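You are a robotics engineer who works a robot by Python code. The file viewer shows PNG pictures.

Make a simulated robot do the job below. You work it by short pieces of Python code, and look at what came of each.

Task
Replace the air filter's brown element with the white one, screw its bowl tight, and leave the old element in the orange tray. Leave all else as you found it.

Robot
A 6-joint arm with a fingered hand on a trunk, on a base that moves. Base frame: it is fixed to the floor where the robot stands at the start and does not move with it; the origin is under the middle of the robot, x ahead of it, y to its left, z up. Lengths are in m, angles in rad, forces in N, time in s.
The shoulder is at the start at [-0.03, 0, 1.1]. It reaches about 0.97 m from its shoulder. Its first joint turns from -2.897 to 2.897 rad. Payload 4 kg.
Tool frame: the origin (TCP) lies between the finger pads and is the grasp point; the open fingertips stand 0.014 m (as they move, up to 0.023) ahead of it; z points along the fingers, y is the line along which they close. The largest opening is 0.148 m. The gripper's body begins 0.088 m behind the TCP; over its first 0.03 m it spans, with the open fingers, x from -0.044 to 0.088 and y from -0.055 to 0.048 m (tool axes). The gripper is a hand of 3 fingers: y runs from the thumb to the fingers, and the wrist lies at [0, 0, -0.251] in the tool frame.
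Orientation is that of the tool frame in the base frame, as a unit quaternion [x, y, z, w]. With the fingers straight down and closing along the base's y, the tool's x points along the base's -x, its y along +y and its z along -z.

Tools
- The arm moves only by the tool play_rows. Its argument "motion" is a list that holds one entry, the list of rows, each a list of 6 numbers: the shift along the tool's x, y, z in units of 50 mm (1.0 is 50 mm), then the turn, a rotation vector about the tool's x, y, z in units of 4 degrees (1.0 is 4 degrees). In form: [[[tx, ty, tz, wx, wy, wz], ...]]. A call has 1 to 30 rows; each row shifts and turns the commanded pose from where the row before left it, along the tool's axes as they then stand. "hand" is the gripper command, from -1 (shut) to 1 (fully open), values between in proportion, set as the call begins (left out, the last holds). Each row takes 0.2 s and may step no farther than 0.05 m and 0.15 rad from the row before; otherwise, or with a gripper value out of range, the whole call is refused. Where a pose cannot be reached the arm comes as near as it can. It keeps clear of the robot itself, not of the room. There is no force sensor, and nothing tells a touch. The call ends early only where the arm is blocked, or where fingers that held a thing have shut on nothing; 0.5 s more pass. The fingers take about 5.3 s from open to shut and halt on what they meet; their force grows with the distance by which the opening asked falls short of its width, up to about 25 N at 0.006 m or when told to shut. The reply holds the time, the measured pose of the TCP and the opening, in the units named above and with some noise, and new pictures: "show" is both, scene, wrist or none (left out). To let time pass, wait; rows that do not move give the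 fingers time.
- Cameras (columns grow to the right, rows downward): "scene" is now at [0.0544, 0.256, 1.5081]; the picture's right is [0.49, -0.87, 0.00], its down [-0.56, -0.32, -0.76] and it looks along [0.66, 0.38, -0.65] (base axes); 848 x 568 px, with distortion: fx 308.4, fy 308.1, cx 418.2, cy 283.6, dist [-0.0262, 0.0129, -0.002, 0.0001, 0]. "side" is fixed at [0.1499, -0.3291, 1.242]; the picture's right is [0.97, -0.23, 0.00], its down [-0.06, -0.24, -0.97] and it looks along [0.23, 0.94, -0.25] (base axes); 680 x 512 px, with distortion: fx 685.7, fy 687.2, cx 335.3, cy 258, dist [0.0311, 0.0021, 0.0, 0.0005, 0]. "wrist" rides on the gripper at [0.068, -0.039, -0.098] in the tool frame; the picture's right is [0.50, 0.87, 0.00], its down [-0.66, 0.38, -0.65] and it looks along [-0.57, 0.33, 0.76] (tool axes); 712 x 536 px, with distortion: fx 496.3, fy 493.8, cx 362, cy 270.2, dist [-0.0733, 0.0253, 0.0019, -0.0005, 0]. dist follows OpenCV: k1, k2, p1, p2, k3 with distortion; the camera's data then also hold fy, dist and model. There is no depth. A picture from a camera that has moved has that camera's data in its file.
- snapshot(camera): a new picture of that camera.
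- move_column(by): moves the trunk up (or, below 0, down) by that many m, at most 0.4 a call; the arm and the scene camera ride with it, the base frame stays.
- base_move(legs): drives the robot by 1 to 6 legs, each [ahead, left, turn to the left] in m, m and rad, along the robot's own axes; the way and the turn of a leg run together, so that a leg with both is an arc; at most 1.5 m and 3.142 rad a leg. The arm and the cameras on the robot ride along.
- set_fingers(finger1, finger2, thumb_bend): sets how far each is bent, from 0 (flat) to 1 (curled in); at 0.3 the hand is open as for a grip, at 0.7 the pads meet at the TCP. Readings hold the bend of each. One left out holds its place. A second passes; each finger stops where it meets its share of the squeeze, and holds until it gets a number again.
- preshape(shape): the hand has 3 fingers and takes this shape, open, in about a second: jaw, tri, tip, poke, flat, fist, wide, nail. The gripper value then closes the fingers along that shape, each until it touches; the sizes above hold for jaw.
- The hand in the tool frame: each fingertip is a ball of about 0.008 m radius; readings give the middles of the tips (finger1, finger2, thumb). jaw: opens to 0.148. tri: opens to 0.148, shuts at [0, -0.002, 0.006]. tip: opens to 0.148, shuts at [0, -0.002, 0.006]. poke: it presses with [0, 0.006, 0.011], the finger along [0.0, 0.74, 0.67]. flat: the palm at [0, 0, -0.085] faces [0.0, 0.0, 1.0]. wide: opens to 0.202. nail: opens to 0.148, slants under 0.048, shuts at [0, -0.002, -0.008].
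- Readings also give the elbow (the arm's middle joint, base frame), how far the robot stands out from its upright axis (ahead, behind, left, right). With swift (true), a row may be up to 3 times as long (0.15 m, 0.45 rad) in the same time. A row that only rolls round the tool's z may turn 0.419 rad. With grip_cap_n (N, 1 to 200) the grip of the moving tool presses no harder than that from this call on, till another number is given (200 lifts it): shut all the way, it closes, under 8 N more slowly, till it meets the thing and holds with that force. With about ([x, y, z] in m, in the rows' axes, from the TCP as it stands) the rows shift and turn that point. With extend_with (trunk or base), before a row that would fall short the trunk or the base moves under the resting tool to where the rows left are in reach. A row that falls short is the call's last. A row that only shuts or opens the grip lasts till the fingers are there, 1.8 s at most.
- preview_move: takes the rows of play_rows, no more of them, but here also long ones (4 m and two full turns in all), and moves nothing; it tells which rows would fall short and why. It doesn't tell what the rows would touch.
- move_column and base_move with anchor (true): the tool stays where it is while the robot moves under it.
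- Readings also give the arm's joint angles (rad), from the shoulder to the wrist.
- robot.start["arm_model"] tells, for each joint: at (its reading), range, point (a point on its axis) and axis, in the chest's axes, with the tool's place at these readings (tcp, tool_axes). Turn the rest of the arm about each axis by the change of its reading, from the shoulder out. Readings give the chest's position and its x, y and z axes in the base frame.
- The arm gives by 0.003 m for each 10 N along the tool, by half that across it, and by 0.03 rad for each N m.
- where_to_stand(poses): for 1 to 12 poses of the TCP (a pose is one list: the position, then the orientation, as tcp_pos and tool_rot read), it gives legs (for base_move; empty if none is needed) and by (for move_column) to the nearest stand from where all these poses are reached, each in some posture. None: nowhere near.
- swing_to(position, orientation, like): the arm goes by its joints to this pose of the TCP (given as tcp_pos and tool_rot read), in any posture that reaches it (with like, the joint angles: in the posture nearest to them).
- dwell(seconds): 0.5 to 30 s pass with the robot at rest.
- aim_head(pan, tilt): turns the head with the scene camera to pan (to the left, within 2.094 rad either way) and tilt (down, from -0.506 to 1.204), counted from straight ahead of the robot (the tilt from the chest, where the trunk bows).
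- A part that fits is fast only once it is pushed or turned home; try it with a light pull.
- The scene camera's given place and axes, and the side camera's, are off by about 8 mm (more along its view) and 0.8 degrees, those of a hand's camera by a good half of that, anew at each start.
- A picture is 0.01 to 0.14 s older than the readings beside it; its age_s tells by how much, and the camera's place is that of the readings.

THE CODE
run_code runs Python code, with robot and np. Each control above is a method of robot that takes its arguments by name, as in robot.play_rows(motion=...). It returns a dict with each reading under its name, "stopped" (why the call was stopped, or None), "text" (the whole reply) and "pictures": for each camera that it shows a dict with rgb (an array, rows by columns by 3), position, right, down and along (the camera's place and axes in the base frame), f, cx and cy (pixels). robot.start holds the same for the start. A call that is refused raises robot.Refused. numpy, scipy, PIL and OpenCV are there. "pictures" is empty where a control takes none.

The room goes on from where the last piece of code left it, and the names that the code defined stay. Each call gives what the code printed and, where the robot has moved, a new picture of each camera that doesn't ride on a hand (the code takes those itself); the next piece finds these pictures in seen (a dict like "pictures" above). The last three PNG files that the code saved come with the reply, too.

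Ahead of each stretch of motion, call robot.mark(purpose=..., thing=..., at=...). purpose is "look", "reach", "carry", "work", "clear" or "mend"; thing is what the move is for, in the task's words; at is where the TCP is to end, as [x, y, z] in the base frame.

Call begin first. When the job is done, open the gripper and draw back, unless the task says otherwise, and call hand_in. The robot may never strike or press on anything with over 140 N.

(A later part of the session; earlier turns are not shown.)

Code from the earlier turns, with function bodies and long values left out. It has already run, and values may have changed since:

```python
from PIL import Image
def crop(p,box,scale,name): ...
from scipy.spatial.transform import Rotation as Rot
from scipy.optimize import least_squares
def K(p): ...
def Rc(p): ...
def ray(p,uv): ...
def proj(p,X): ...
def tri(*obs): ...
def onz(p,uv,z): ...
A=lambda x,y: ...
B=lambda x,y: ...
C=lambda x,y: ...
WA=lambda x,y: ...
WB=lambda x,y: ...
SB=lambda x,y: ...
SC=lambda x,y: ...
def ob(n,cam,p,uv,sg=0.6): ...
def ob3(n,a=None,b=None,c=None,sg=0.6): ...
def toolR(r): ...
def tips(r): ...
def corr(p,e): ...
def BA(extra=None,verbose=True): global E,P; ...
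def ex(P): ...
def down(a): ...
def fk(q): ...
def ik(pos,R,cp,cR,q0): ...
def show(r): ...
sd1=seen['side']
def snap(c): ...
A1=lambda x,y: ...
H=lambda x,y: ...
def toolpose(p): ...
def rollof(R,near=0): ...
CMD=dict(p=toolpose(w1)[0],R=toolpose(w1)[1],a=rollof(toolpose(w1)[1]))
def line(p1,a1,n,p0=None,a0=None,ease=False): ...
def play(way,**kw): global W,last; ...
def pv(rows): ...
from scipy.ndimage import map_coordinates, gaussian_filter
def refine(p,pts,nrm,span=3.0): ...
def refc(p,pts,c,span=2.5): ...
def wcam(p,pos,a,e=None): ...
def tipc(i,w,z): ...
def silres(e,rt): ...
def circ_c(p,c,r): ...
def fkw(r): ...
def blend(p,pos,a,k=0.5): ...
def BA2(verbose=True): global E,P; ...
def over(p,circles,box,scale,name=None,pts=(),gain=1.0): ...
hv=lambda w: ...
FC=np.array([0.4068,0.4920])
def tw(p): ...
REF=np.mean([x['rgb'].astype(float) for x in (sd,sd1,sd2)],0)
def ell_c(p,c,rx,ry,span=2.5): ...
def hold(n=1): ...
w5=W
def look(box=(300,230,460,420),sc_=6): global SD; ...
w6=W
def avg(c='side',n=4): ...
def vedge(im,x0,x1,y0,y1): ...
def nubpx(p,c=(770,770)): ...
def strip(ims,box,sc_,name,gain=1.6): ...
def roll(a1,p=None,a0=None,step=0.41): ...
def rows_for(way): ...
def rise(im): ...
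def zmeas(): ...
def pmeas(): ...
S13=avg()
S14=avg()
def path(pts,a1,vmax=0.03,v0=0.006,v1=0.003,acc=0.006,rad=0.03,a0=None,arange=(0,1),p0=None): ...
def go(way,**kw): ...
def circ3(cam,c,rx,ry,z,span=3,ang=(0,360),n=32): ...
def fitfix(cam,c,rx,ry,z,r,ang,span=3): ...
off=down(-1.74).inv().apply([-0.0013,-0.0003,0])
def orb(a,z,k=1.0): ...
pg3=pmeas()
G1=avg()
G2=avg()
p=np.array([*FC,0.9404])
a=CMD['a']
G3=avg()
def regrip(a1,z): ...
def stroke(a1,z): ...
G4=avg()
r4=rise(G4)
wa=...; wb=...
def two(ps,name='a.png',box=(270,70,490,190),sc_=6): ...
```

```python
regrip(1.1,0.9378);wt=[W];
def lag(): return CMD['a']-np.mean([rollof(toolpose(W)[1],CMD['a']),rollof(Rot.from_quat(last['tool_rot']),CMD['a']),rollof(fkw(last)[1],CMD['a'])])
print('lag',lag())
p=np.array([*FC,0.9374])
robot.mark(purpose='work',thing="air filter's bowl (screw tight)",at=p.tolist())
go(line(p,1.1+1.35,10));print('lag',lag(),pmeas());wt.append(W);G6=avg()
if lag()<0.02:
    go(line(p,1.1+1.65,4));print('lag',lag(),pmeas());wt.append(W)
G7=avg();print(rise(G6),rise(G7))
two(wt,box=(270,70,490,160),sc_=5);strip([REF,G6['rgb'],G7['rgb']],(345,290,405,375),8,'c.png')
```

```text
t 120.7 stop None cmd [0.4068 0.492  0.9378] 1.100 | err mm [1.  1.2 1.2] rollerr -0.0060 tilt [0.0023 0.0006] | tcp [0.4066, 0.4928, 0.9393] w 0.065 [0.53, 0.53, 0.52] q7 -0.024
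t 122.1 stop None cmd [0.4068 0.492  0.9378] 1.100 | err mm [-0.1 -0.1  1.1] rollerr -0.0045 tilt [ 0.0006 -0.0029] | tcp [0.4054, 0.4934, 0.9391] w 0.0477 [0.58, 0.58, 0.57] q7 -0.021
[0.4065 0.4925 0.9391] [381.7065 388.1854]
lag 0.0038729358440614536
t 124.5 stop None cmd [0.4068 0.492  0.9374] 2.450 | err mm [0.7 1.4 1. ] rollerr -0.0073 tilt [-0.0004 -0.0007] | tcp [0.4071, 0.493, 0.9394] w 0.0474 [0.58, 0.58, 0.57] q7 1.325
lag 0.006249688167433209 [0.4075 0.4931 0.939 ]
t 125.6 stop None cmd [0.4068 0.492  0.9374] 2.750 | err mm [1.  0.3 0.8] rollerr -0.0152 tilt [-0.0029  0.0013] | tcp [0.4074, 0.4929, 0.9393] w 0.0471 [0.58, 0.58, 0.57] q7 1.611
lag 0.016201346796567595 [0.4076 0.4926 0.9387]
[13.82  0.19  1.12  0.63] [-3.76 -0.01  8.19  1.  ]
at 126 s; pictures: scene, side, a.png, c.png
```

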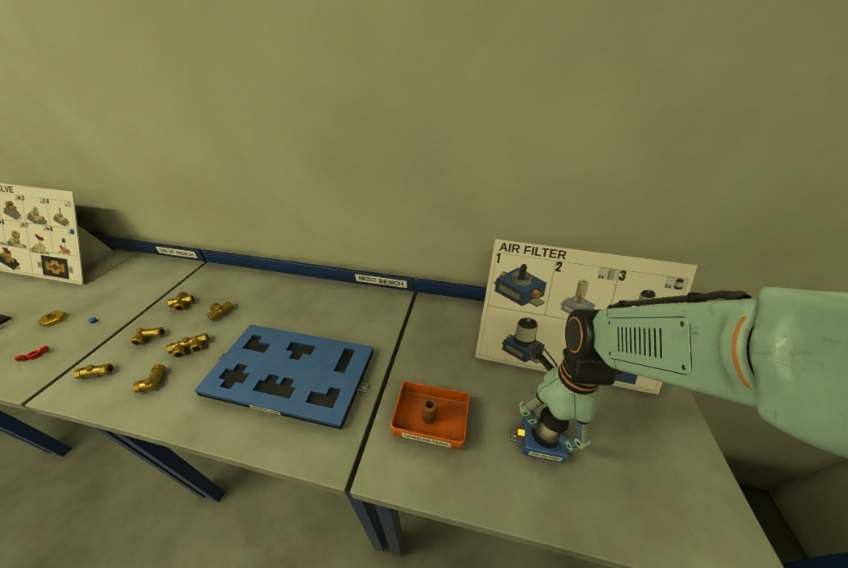

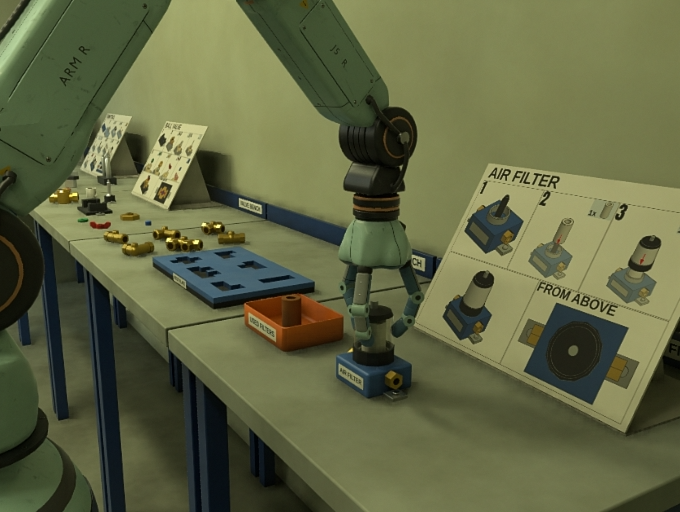

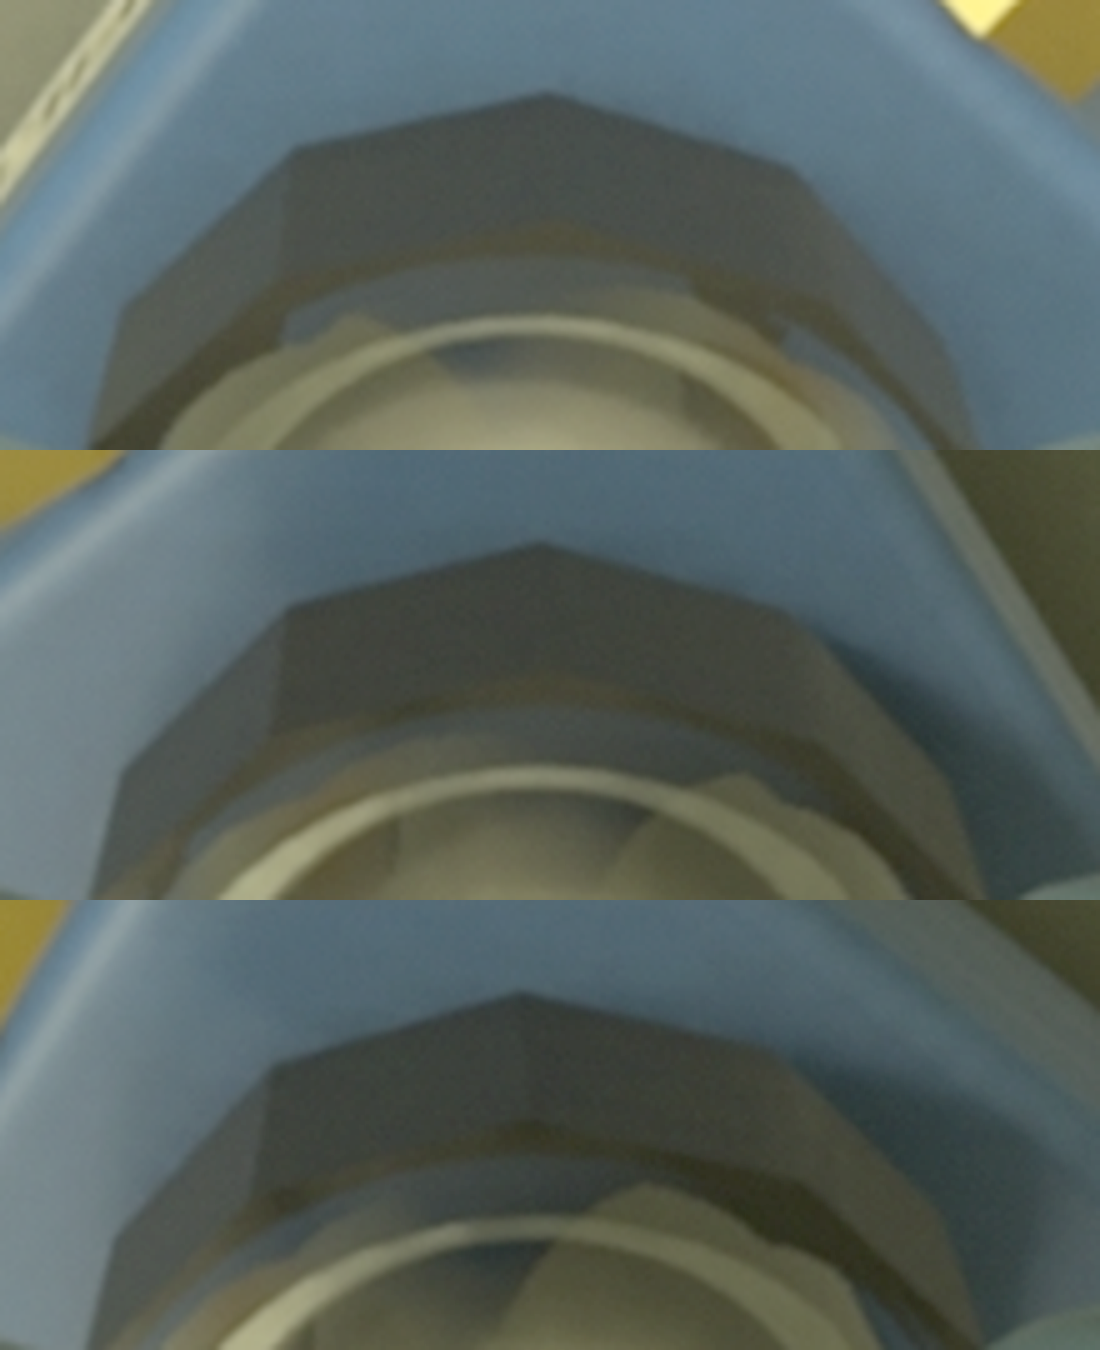

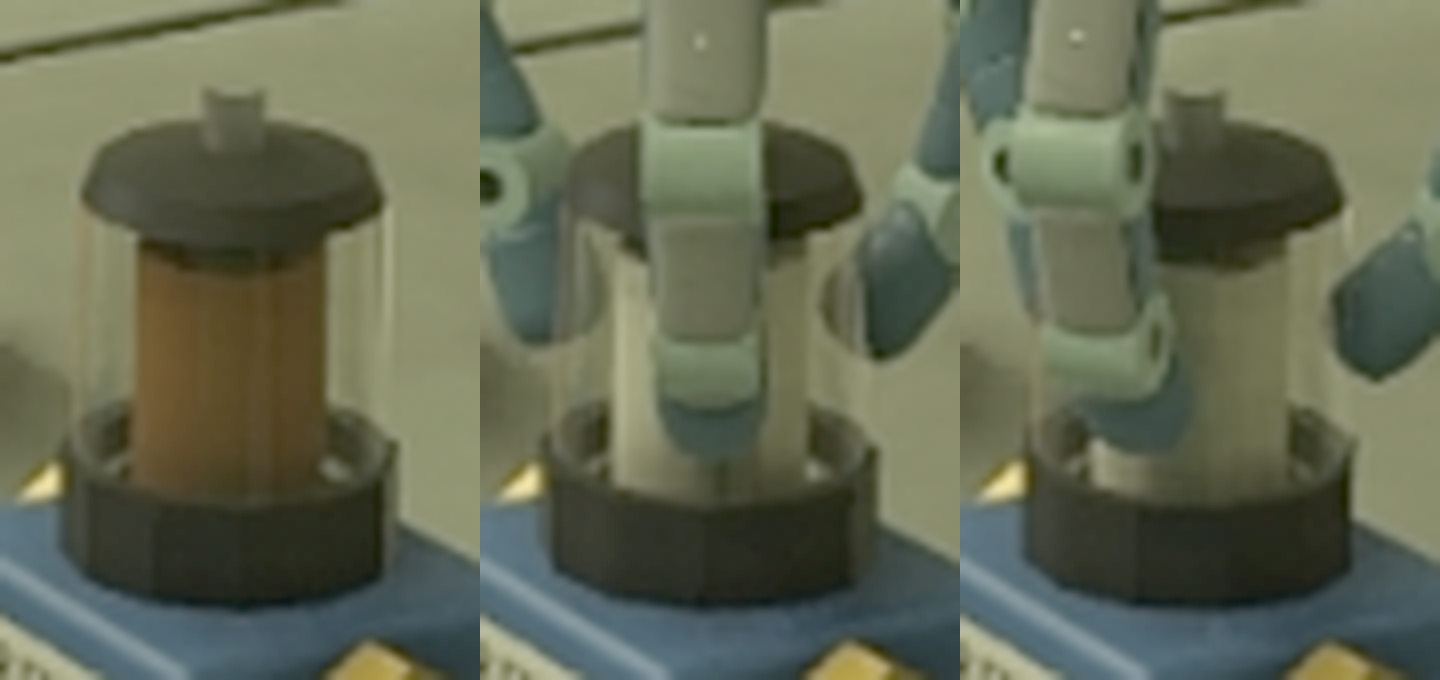

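```python
go(line(p,CMD['a']+0.2,3));print('lag',lag(),pmeas());wt.append(W)
G8=avg();print(rise(G8))
two(wt[1:],box=(270,70,490,160),sc_=5);strip([REF,G7['rgb'],G8['rgb']],(345,290,405,375),8,'c.png',gain=2)
```

```text
t 126.7 stop None cmd [0.4068 0.492  0.9374] 2.950 | err mm [1.2 1.4 1.1] rollerr -0.0229 tilt [0.0018 0.0023] | tcp [0.4064, 0.4919, 0.9382] w 0.047 [0.58, 0.58, 0.58] q7 1.803
lag 0.023289374288955944 [0.4072 0.4926 0.9386]
[ 0.11 -0.02  8.96  0.75]
at 127 s; pictures: scene, side, a.png, c.png
```

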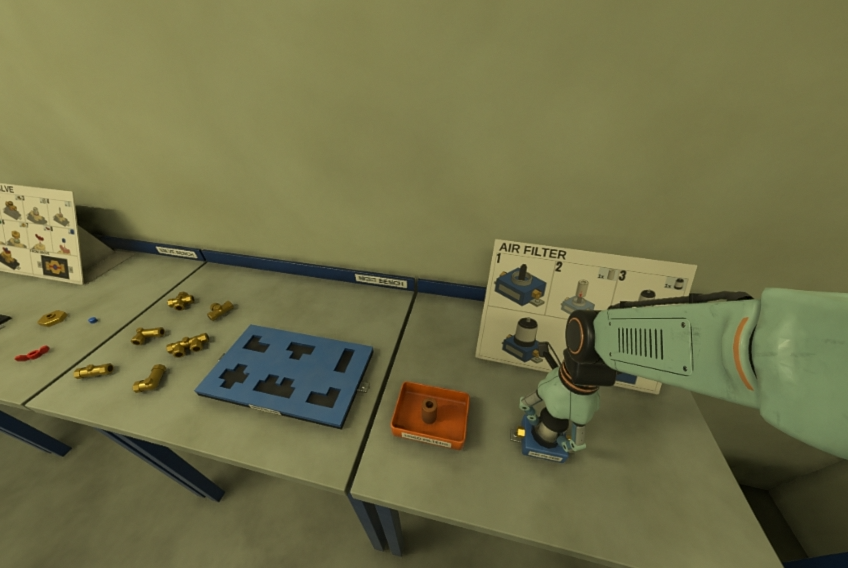

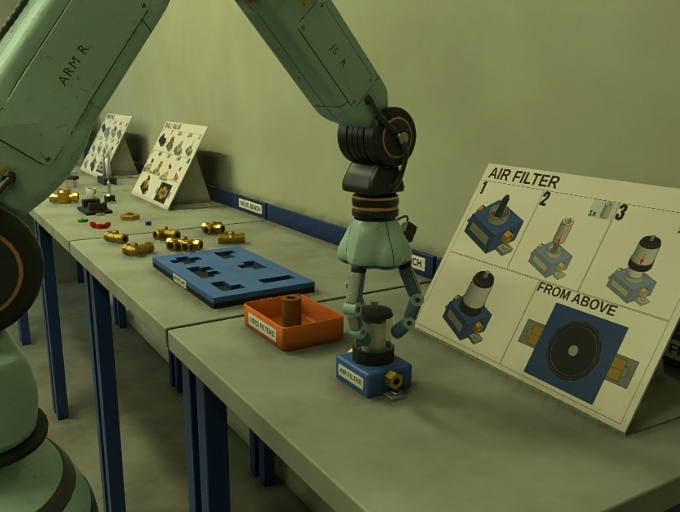

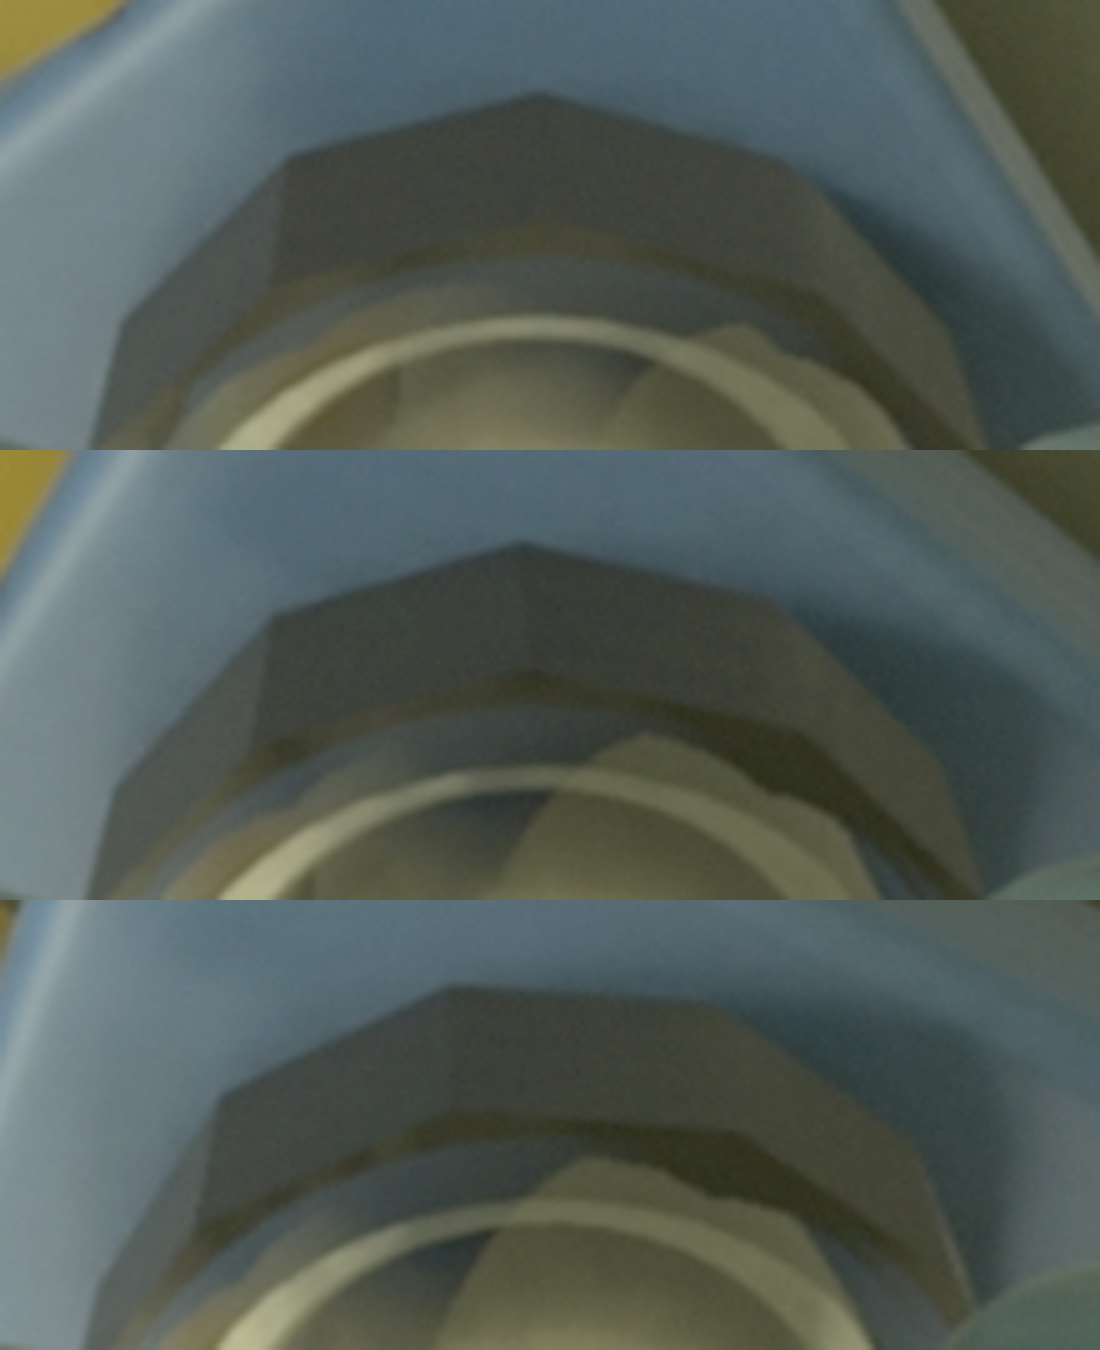

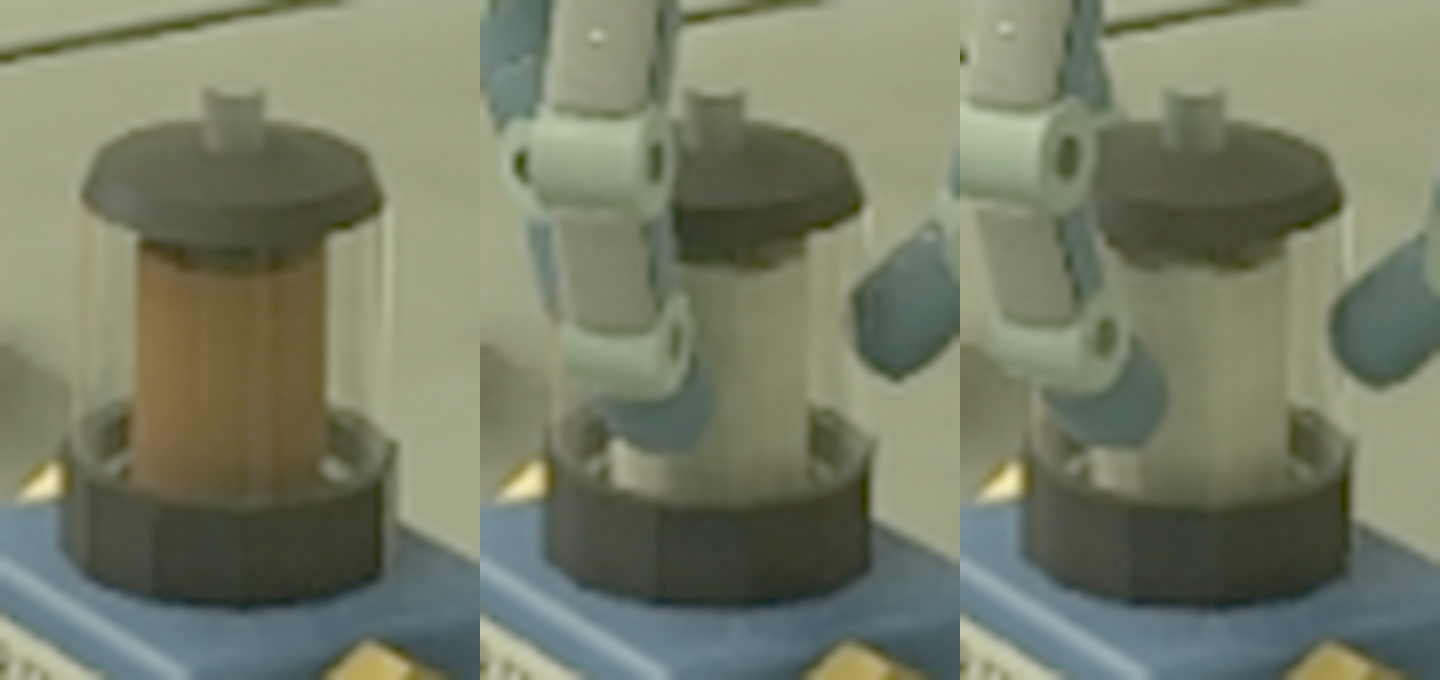

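```python
Image.fromarray(np.vstack([over(x,[],(0,60,712,420),2,gain=1.3) for x in (wt[1],wt[3])])).save('a.png')
def collar_angle(p,zb=0.0432):
    T=tw(p);best=None
    im=gaussian_filter(p['rgb'].astype(float),(0.8,0.8,0));bl=im[...,2]-im[...,0]
    xs=np.arange(318,440,2);pts=[]
    for x in xs:
        g=-np.gradient(bl[78:125,x]);k=g[1:-1].argmax()+1;dk=.5*(g[k-1]-g[k+1])/(g[k-1]-2*g[k]+g[k+1]);pts.append((x,78+k+dk))
    X=np.array([onz(T,uv,zb)[:2] for uv in pts])
    def f(v):
        d=X-v[:2];th=(np.arctan2(d[:,1],d[:,0])-v[2]+np.pi/12)%(np.pi/6)-np.pi/12
        return (np.linalg.norm(d,axis=1)*np.cos(th)-0.0268)/.0001
    for t in np.linspace(0,np.pi/6,6,endpoint=False):
        o=least_squares(f,[0,0,t],loss='cauchy',x_scale=[.001,.001,.05])
        if best is None or o.cost<best.cost: best=o
    return best.x,round(best.cost,1)
for x in [w5,w6]+wt:
    v,c=collar_angle(x);a=rollof(toolpose(x)[1],2);print(v,c,'hand %.3f'%a,'bowl mod 30deg %.3f'%((a+v[2])%(np.pi/6)))
```

```text
[0.0009 0.0003 0.1291] 6.0 hand 4.015 bowl mod 30deg 0.479
[0.0009 0.0004 0.6354] 10.4 hand 2.717 bowl mod 30deg 0.211
[-0.0005  0.0003  0.2971] 6.4 hand 1.096 bowl mod 30deg 0.345
[-0.0004  0.0006 -0.2572] 8.9 hand 2.443 bowl mod 30deg 0.091
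[-0.0003  0.0007  0.2208] 7.7 hand 2.735 bowl mod 30deg 0.338
[0.0008 0.0007 0.5868] 5.9 hand 2.927 bowl mod 30deg 0.372
at 127 s; pictures: a.png
```

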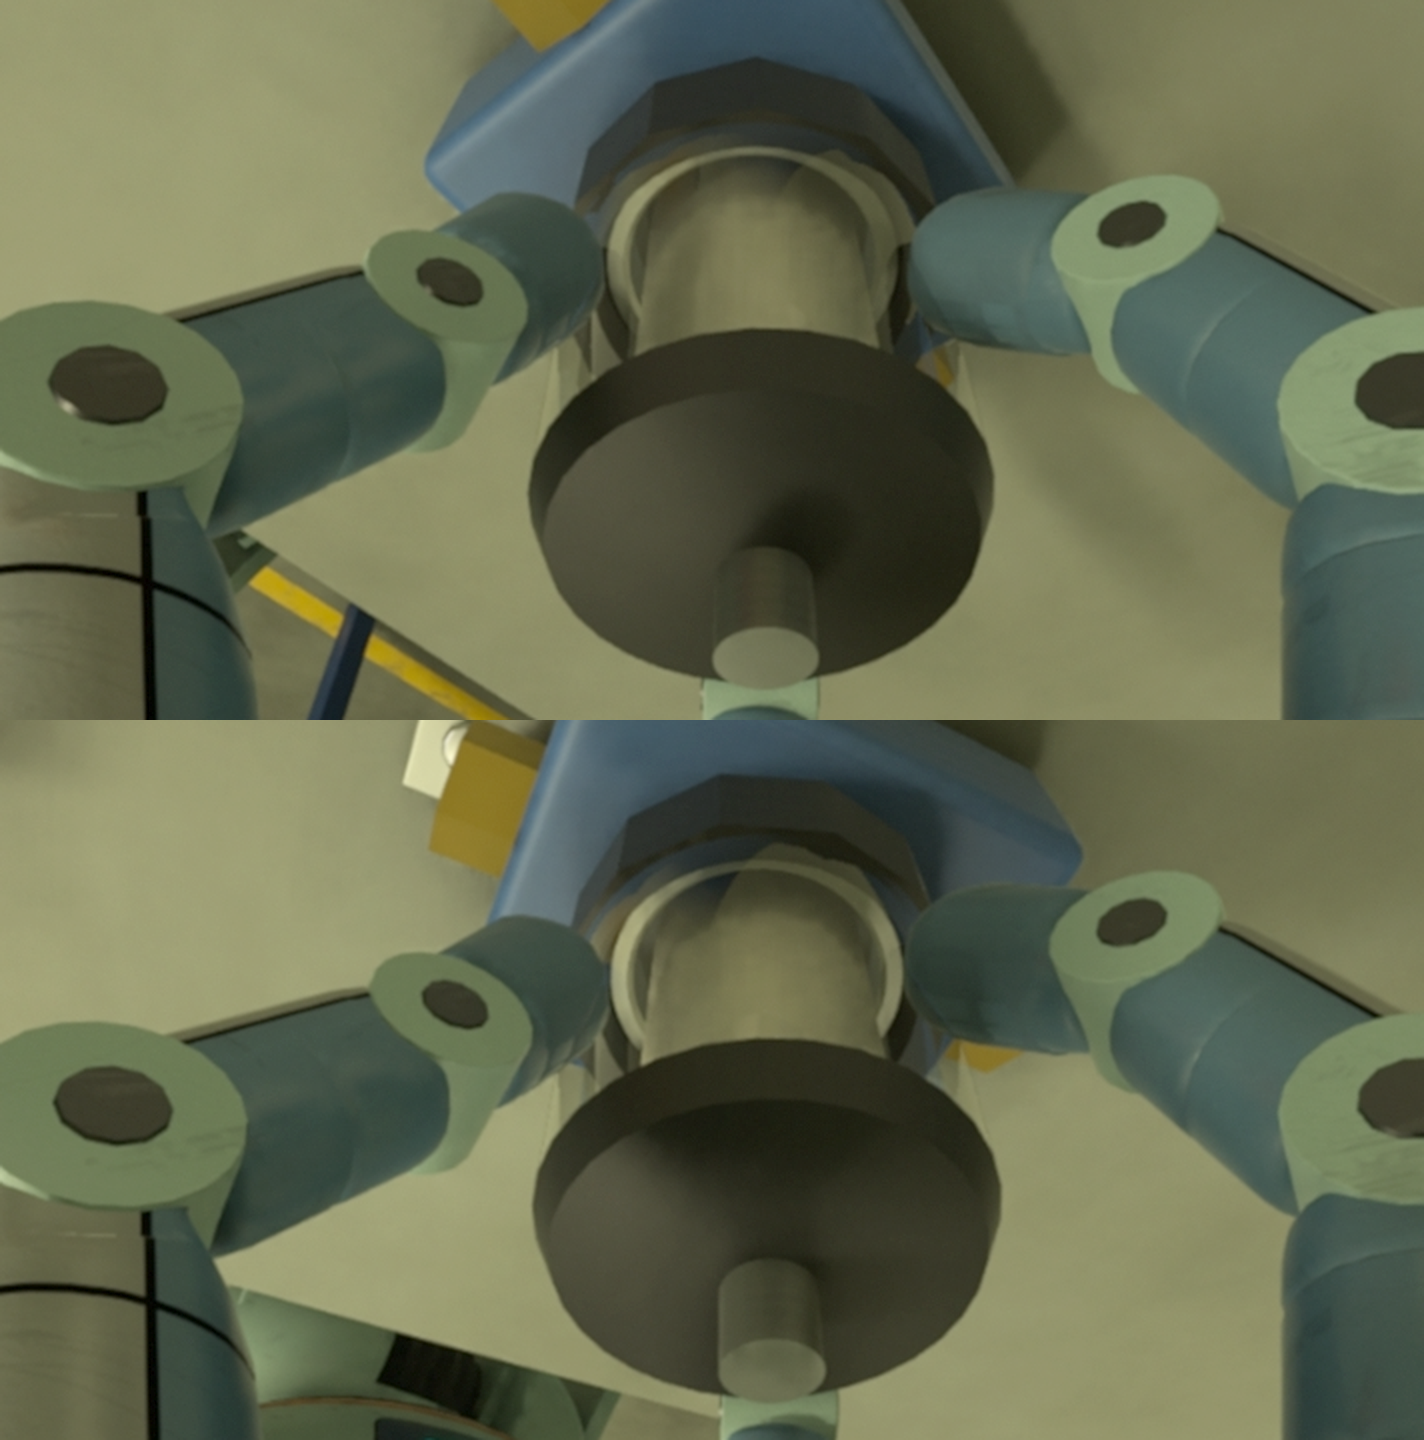

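```python
go(line(p,CMD['a']+0.16,3));print('lag',lag(),pmeas());wt.append(W)
v,c=collar_angle(W);a=rollof(toolpose(W)[1],2);print(v,c,'hand %.3f'%a,'bowl mod 30deg %.3f'%((a+v[2])%(np.pi/6)))
G9=avg();print(rise(G9));crop(W,(0,0,712,536),2,'a.png');strip([REF,G8['rgb'],G9['rgb']],(345,290,405,375),8,'c.png',gain=2)
```

```text
t 127.8 stop None cmd [0.4068 0.492  0.9374] 3.110 | err mm [1.5 1.9 0.8] rollerr -0.0445 tilt [0.0042 0.0025] | tcp [0.4076, 0.4922, 0.9389] w 0.0464 [0.58, 0.58, 0.58] q7 1.943
lag 0.044403751577646755 [0.4077 0.4929 0.9386]
[ 0.0001  0.0014 -0.0739] 8.0 hand 3.065 bowl mod 30deg 0.374
[ 1.09 -0.02  9.19  0.66]
at 128 s; pictures: scene, side, a.png, c.png
```

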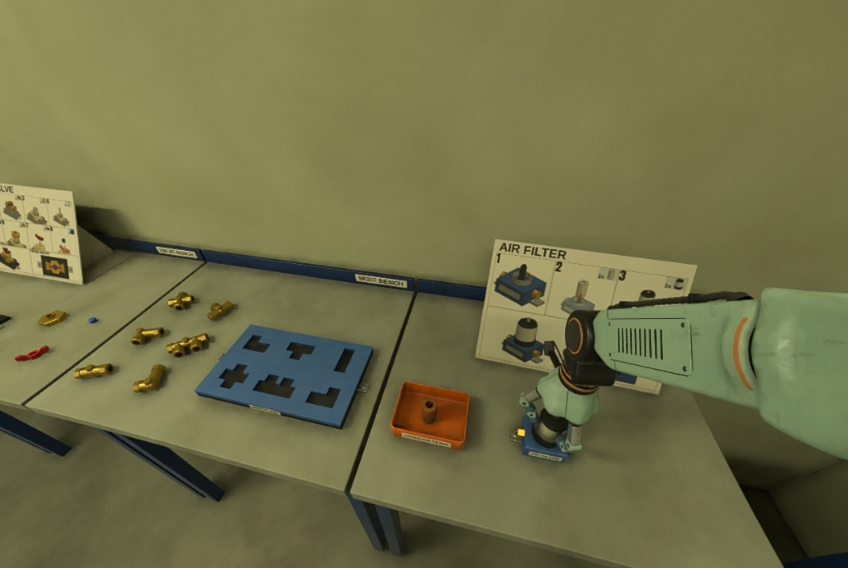

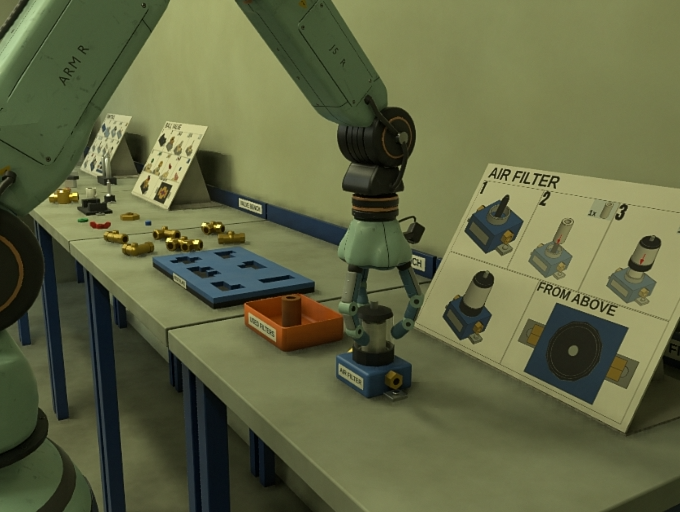

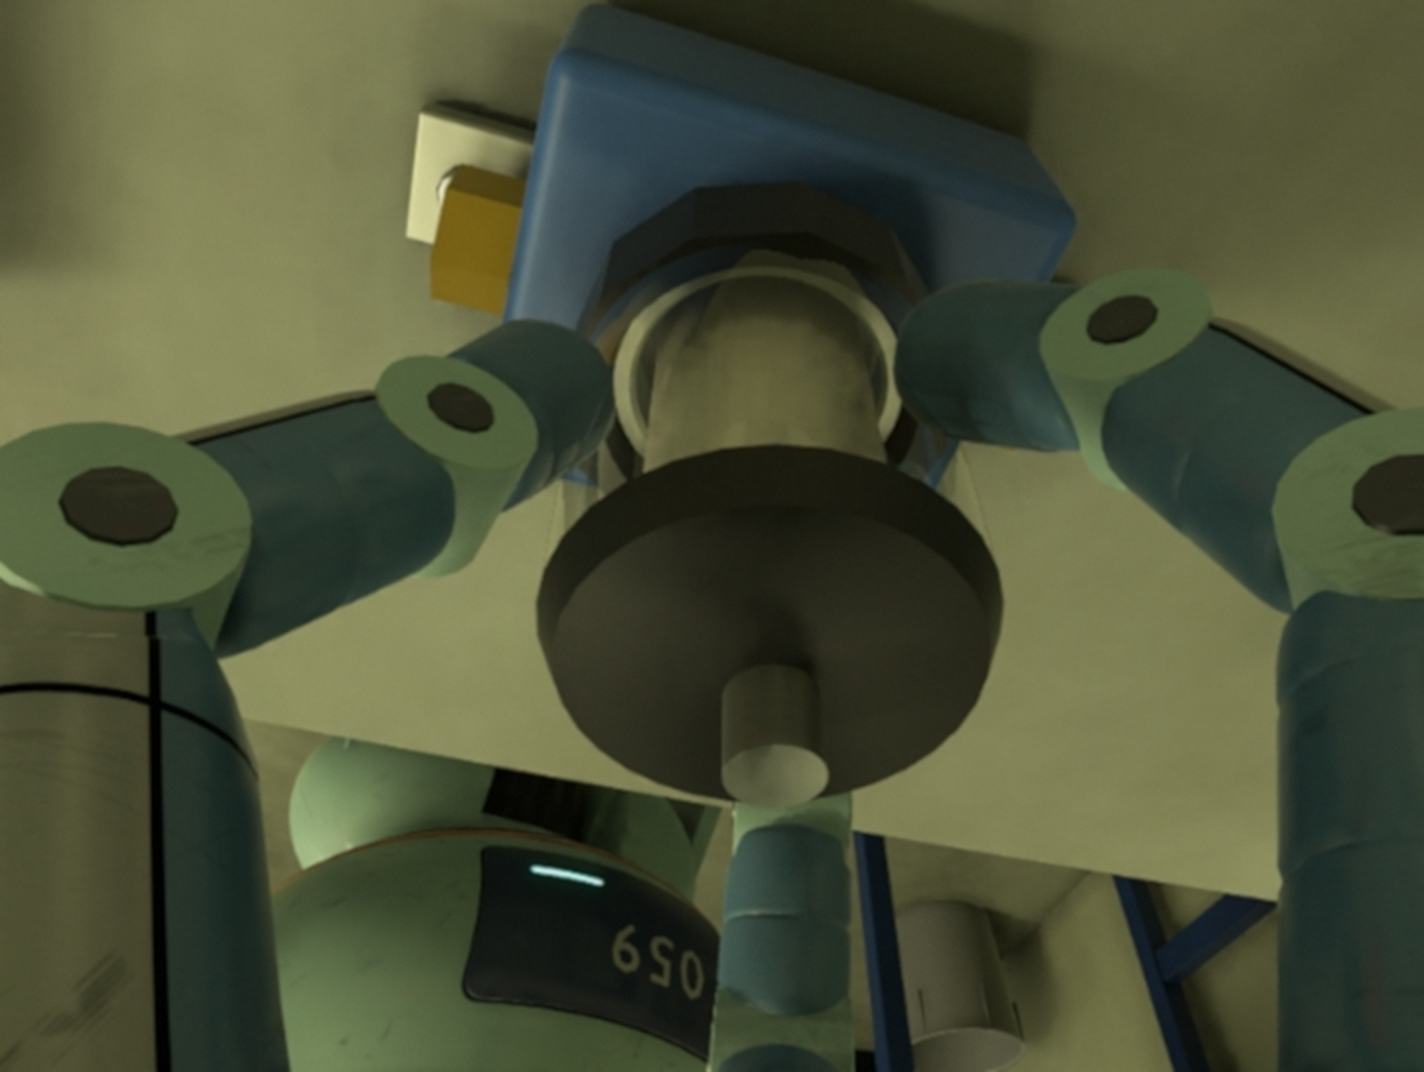

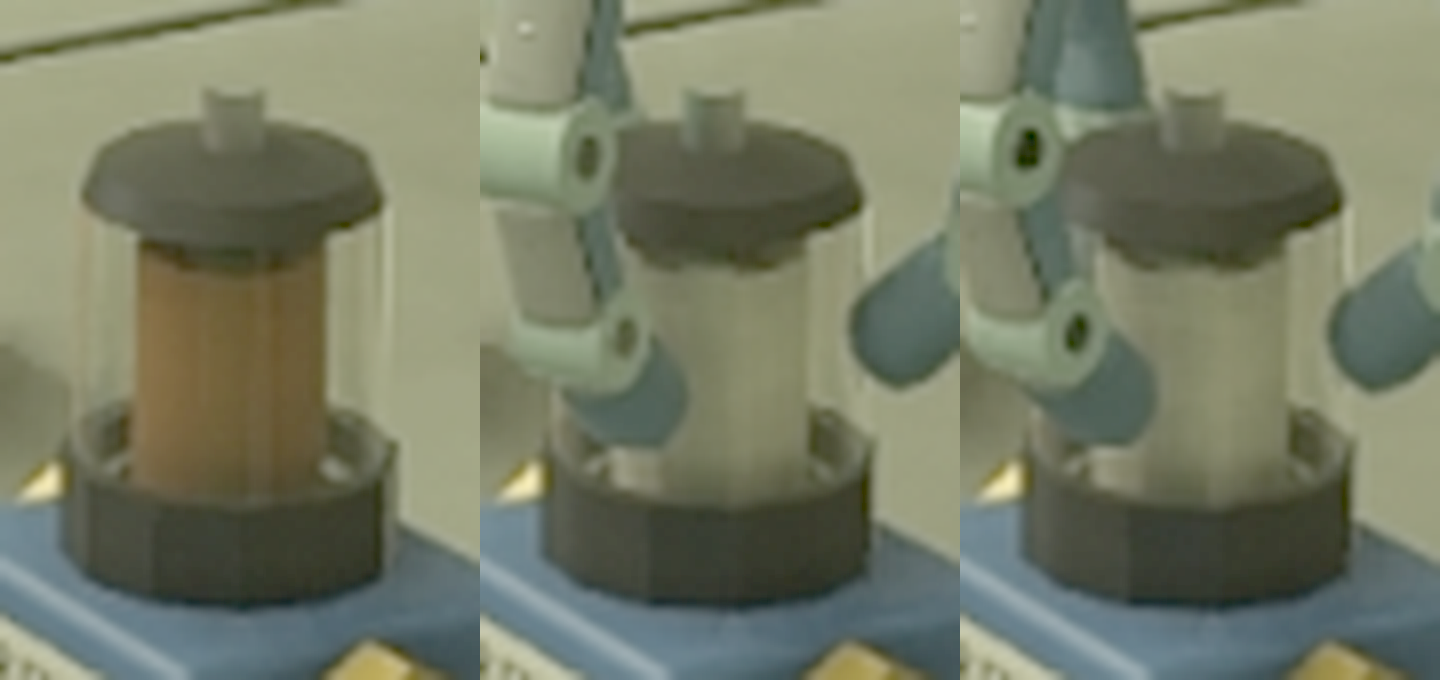

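```python
robot.mark(purpose='clear',thing="air filter's bowl",at=[0.335,0.44,1.09])
go(hold(1),hand=hv(0.066))
way=path([[*FC,1.04],[0.335,0.44,1.09]],CMD['a'],vmax=0.022,rad=0.04,v0=0.008,v1=0.005,acc=0.005)
print(len(way));go(way,hand=1)
G10=avg();print(rise(G10));strip([REF,G9['rgb'],G10['rgb']],(345,290,405,375),8,'c.png',gain=2)
Image.fromarray(np.vstack([over(x,[],(130,150,680,450),2.4,gain=1.3) for x in (sd1,G10)])).save('a.png')
```

```text
t 129.1 stop None cmd [0.4068 0.492  0.9374] 3.110 | err mm [1.1 1.  2.6] rollerr -0.0046 tilt [0.0037 0.0033] | tcp [0.4065, 0.4916, 0.9397] w 0.0674 [0.52, 0.52, 0.52] q7 1.983
12
t 131.9 stop None cmd [0.335 0.44  1.09 ] 3.110 | err mm [ 0.3 -0.8  2.8] rollerr -0.0059 tilt [0.0037 0.0027] | tcp [0.3347, 0.4402, 1.0922] w 0.147 [0.3, 0.3, 0.31] q7 1.913
[-0.02  0.    1.04  0.65]
at 132 s; pictures: scene, side, c.png, a.png
```

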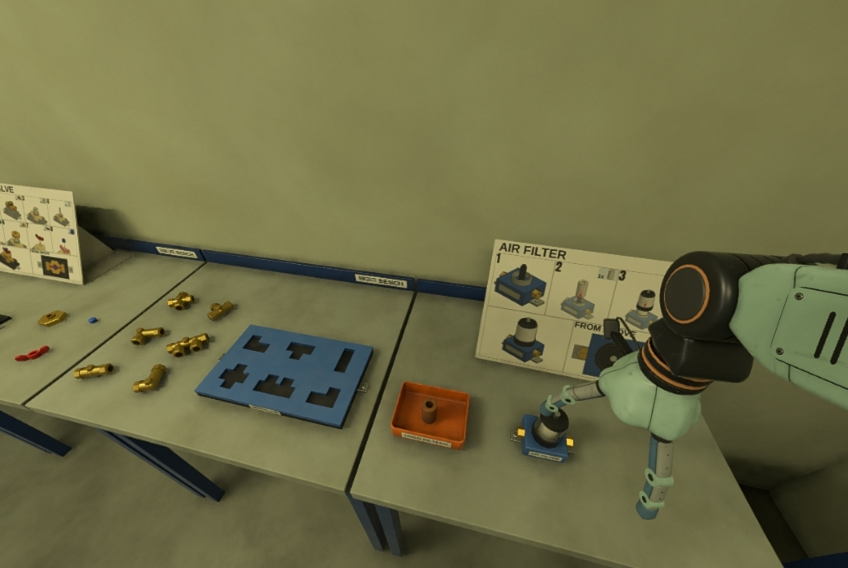

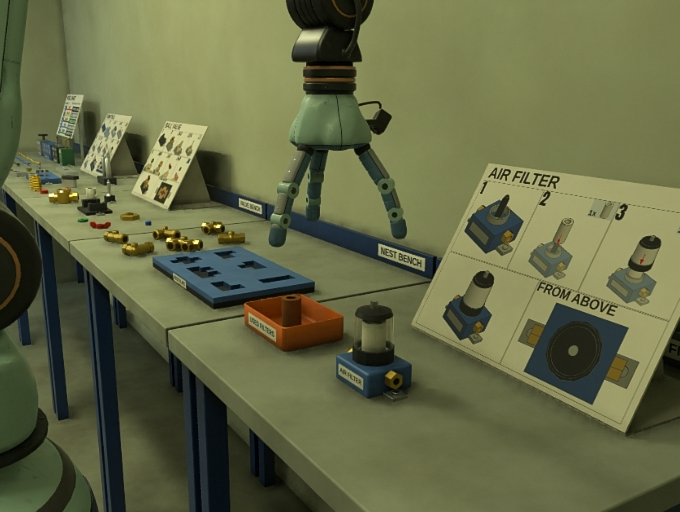

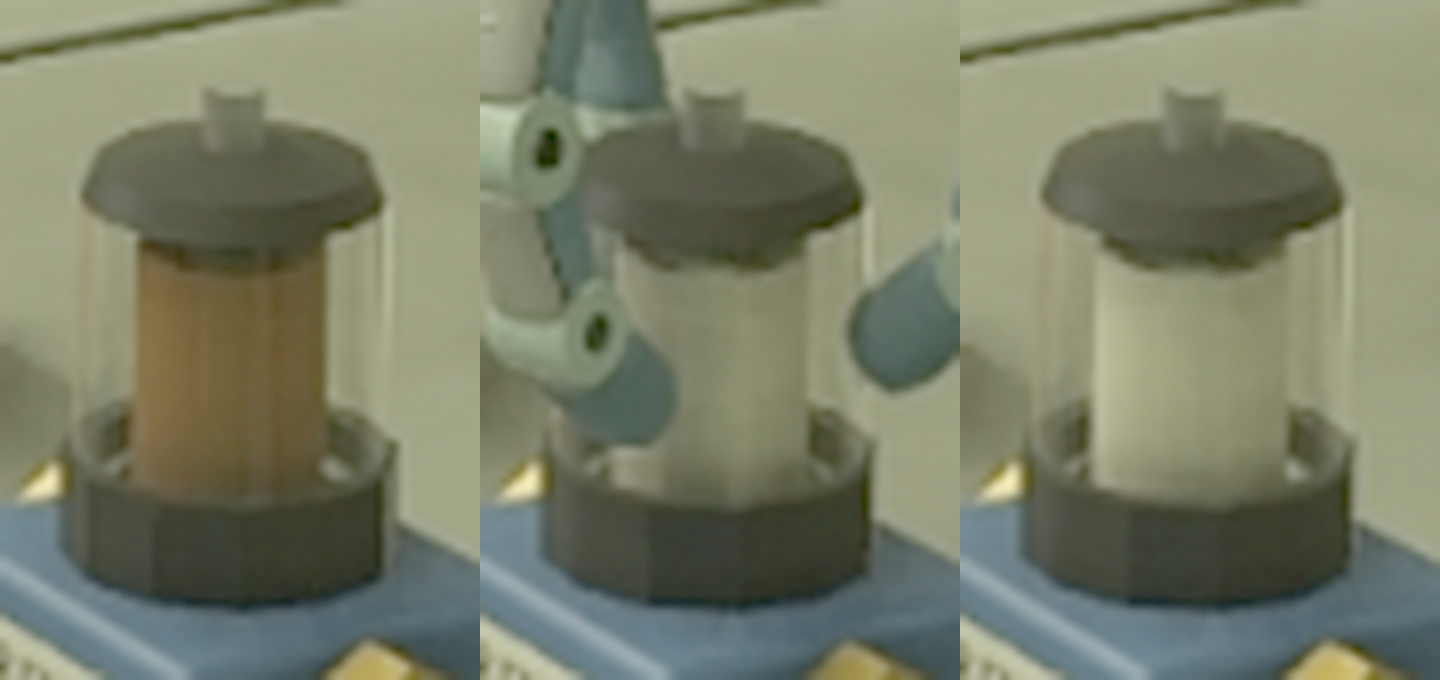

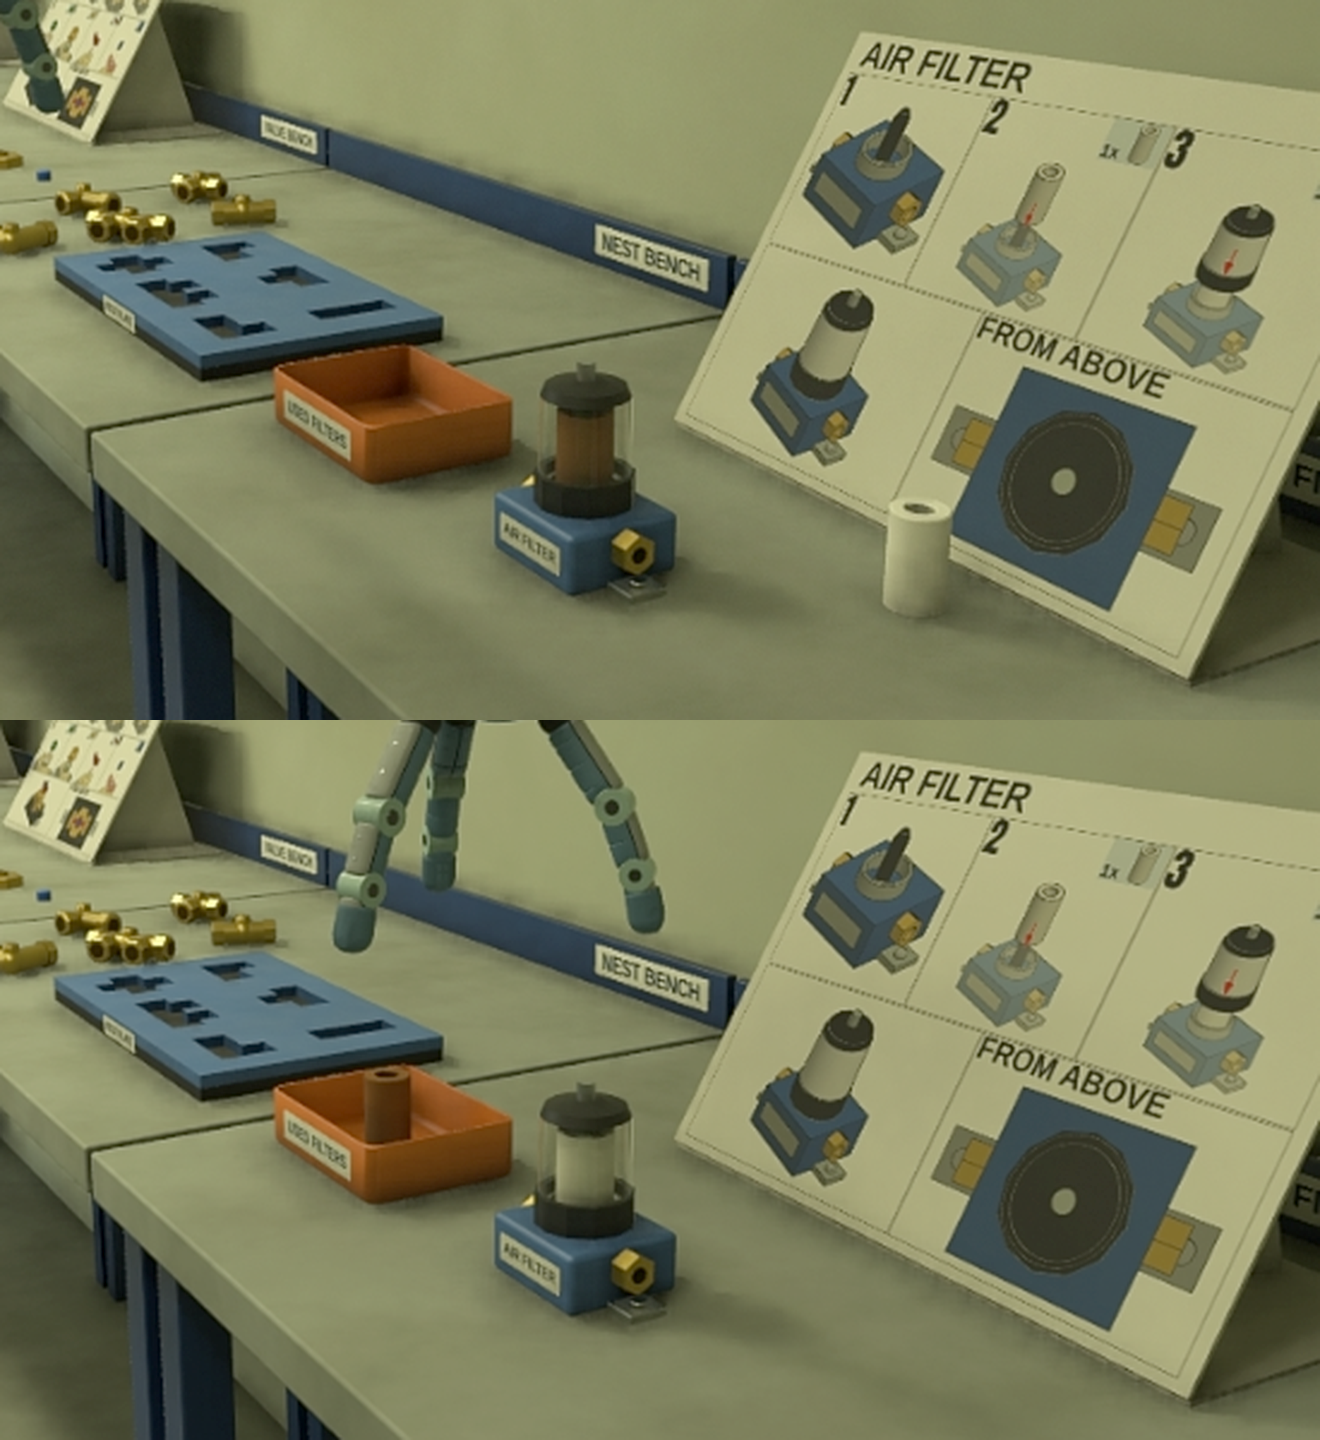

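Request:
hand_in()

```text
Handed in.
```

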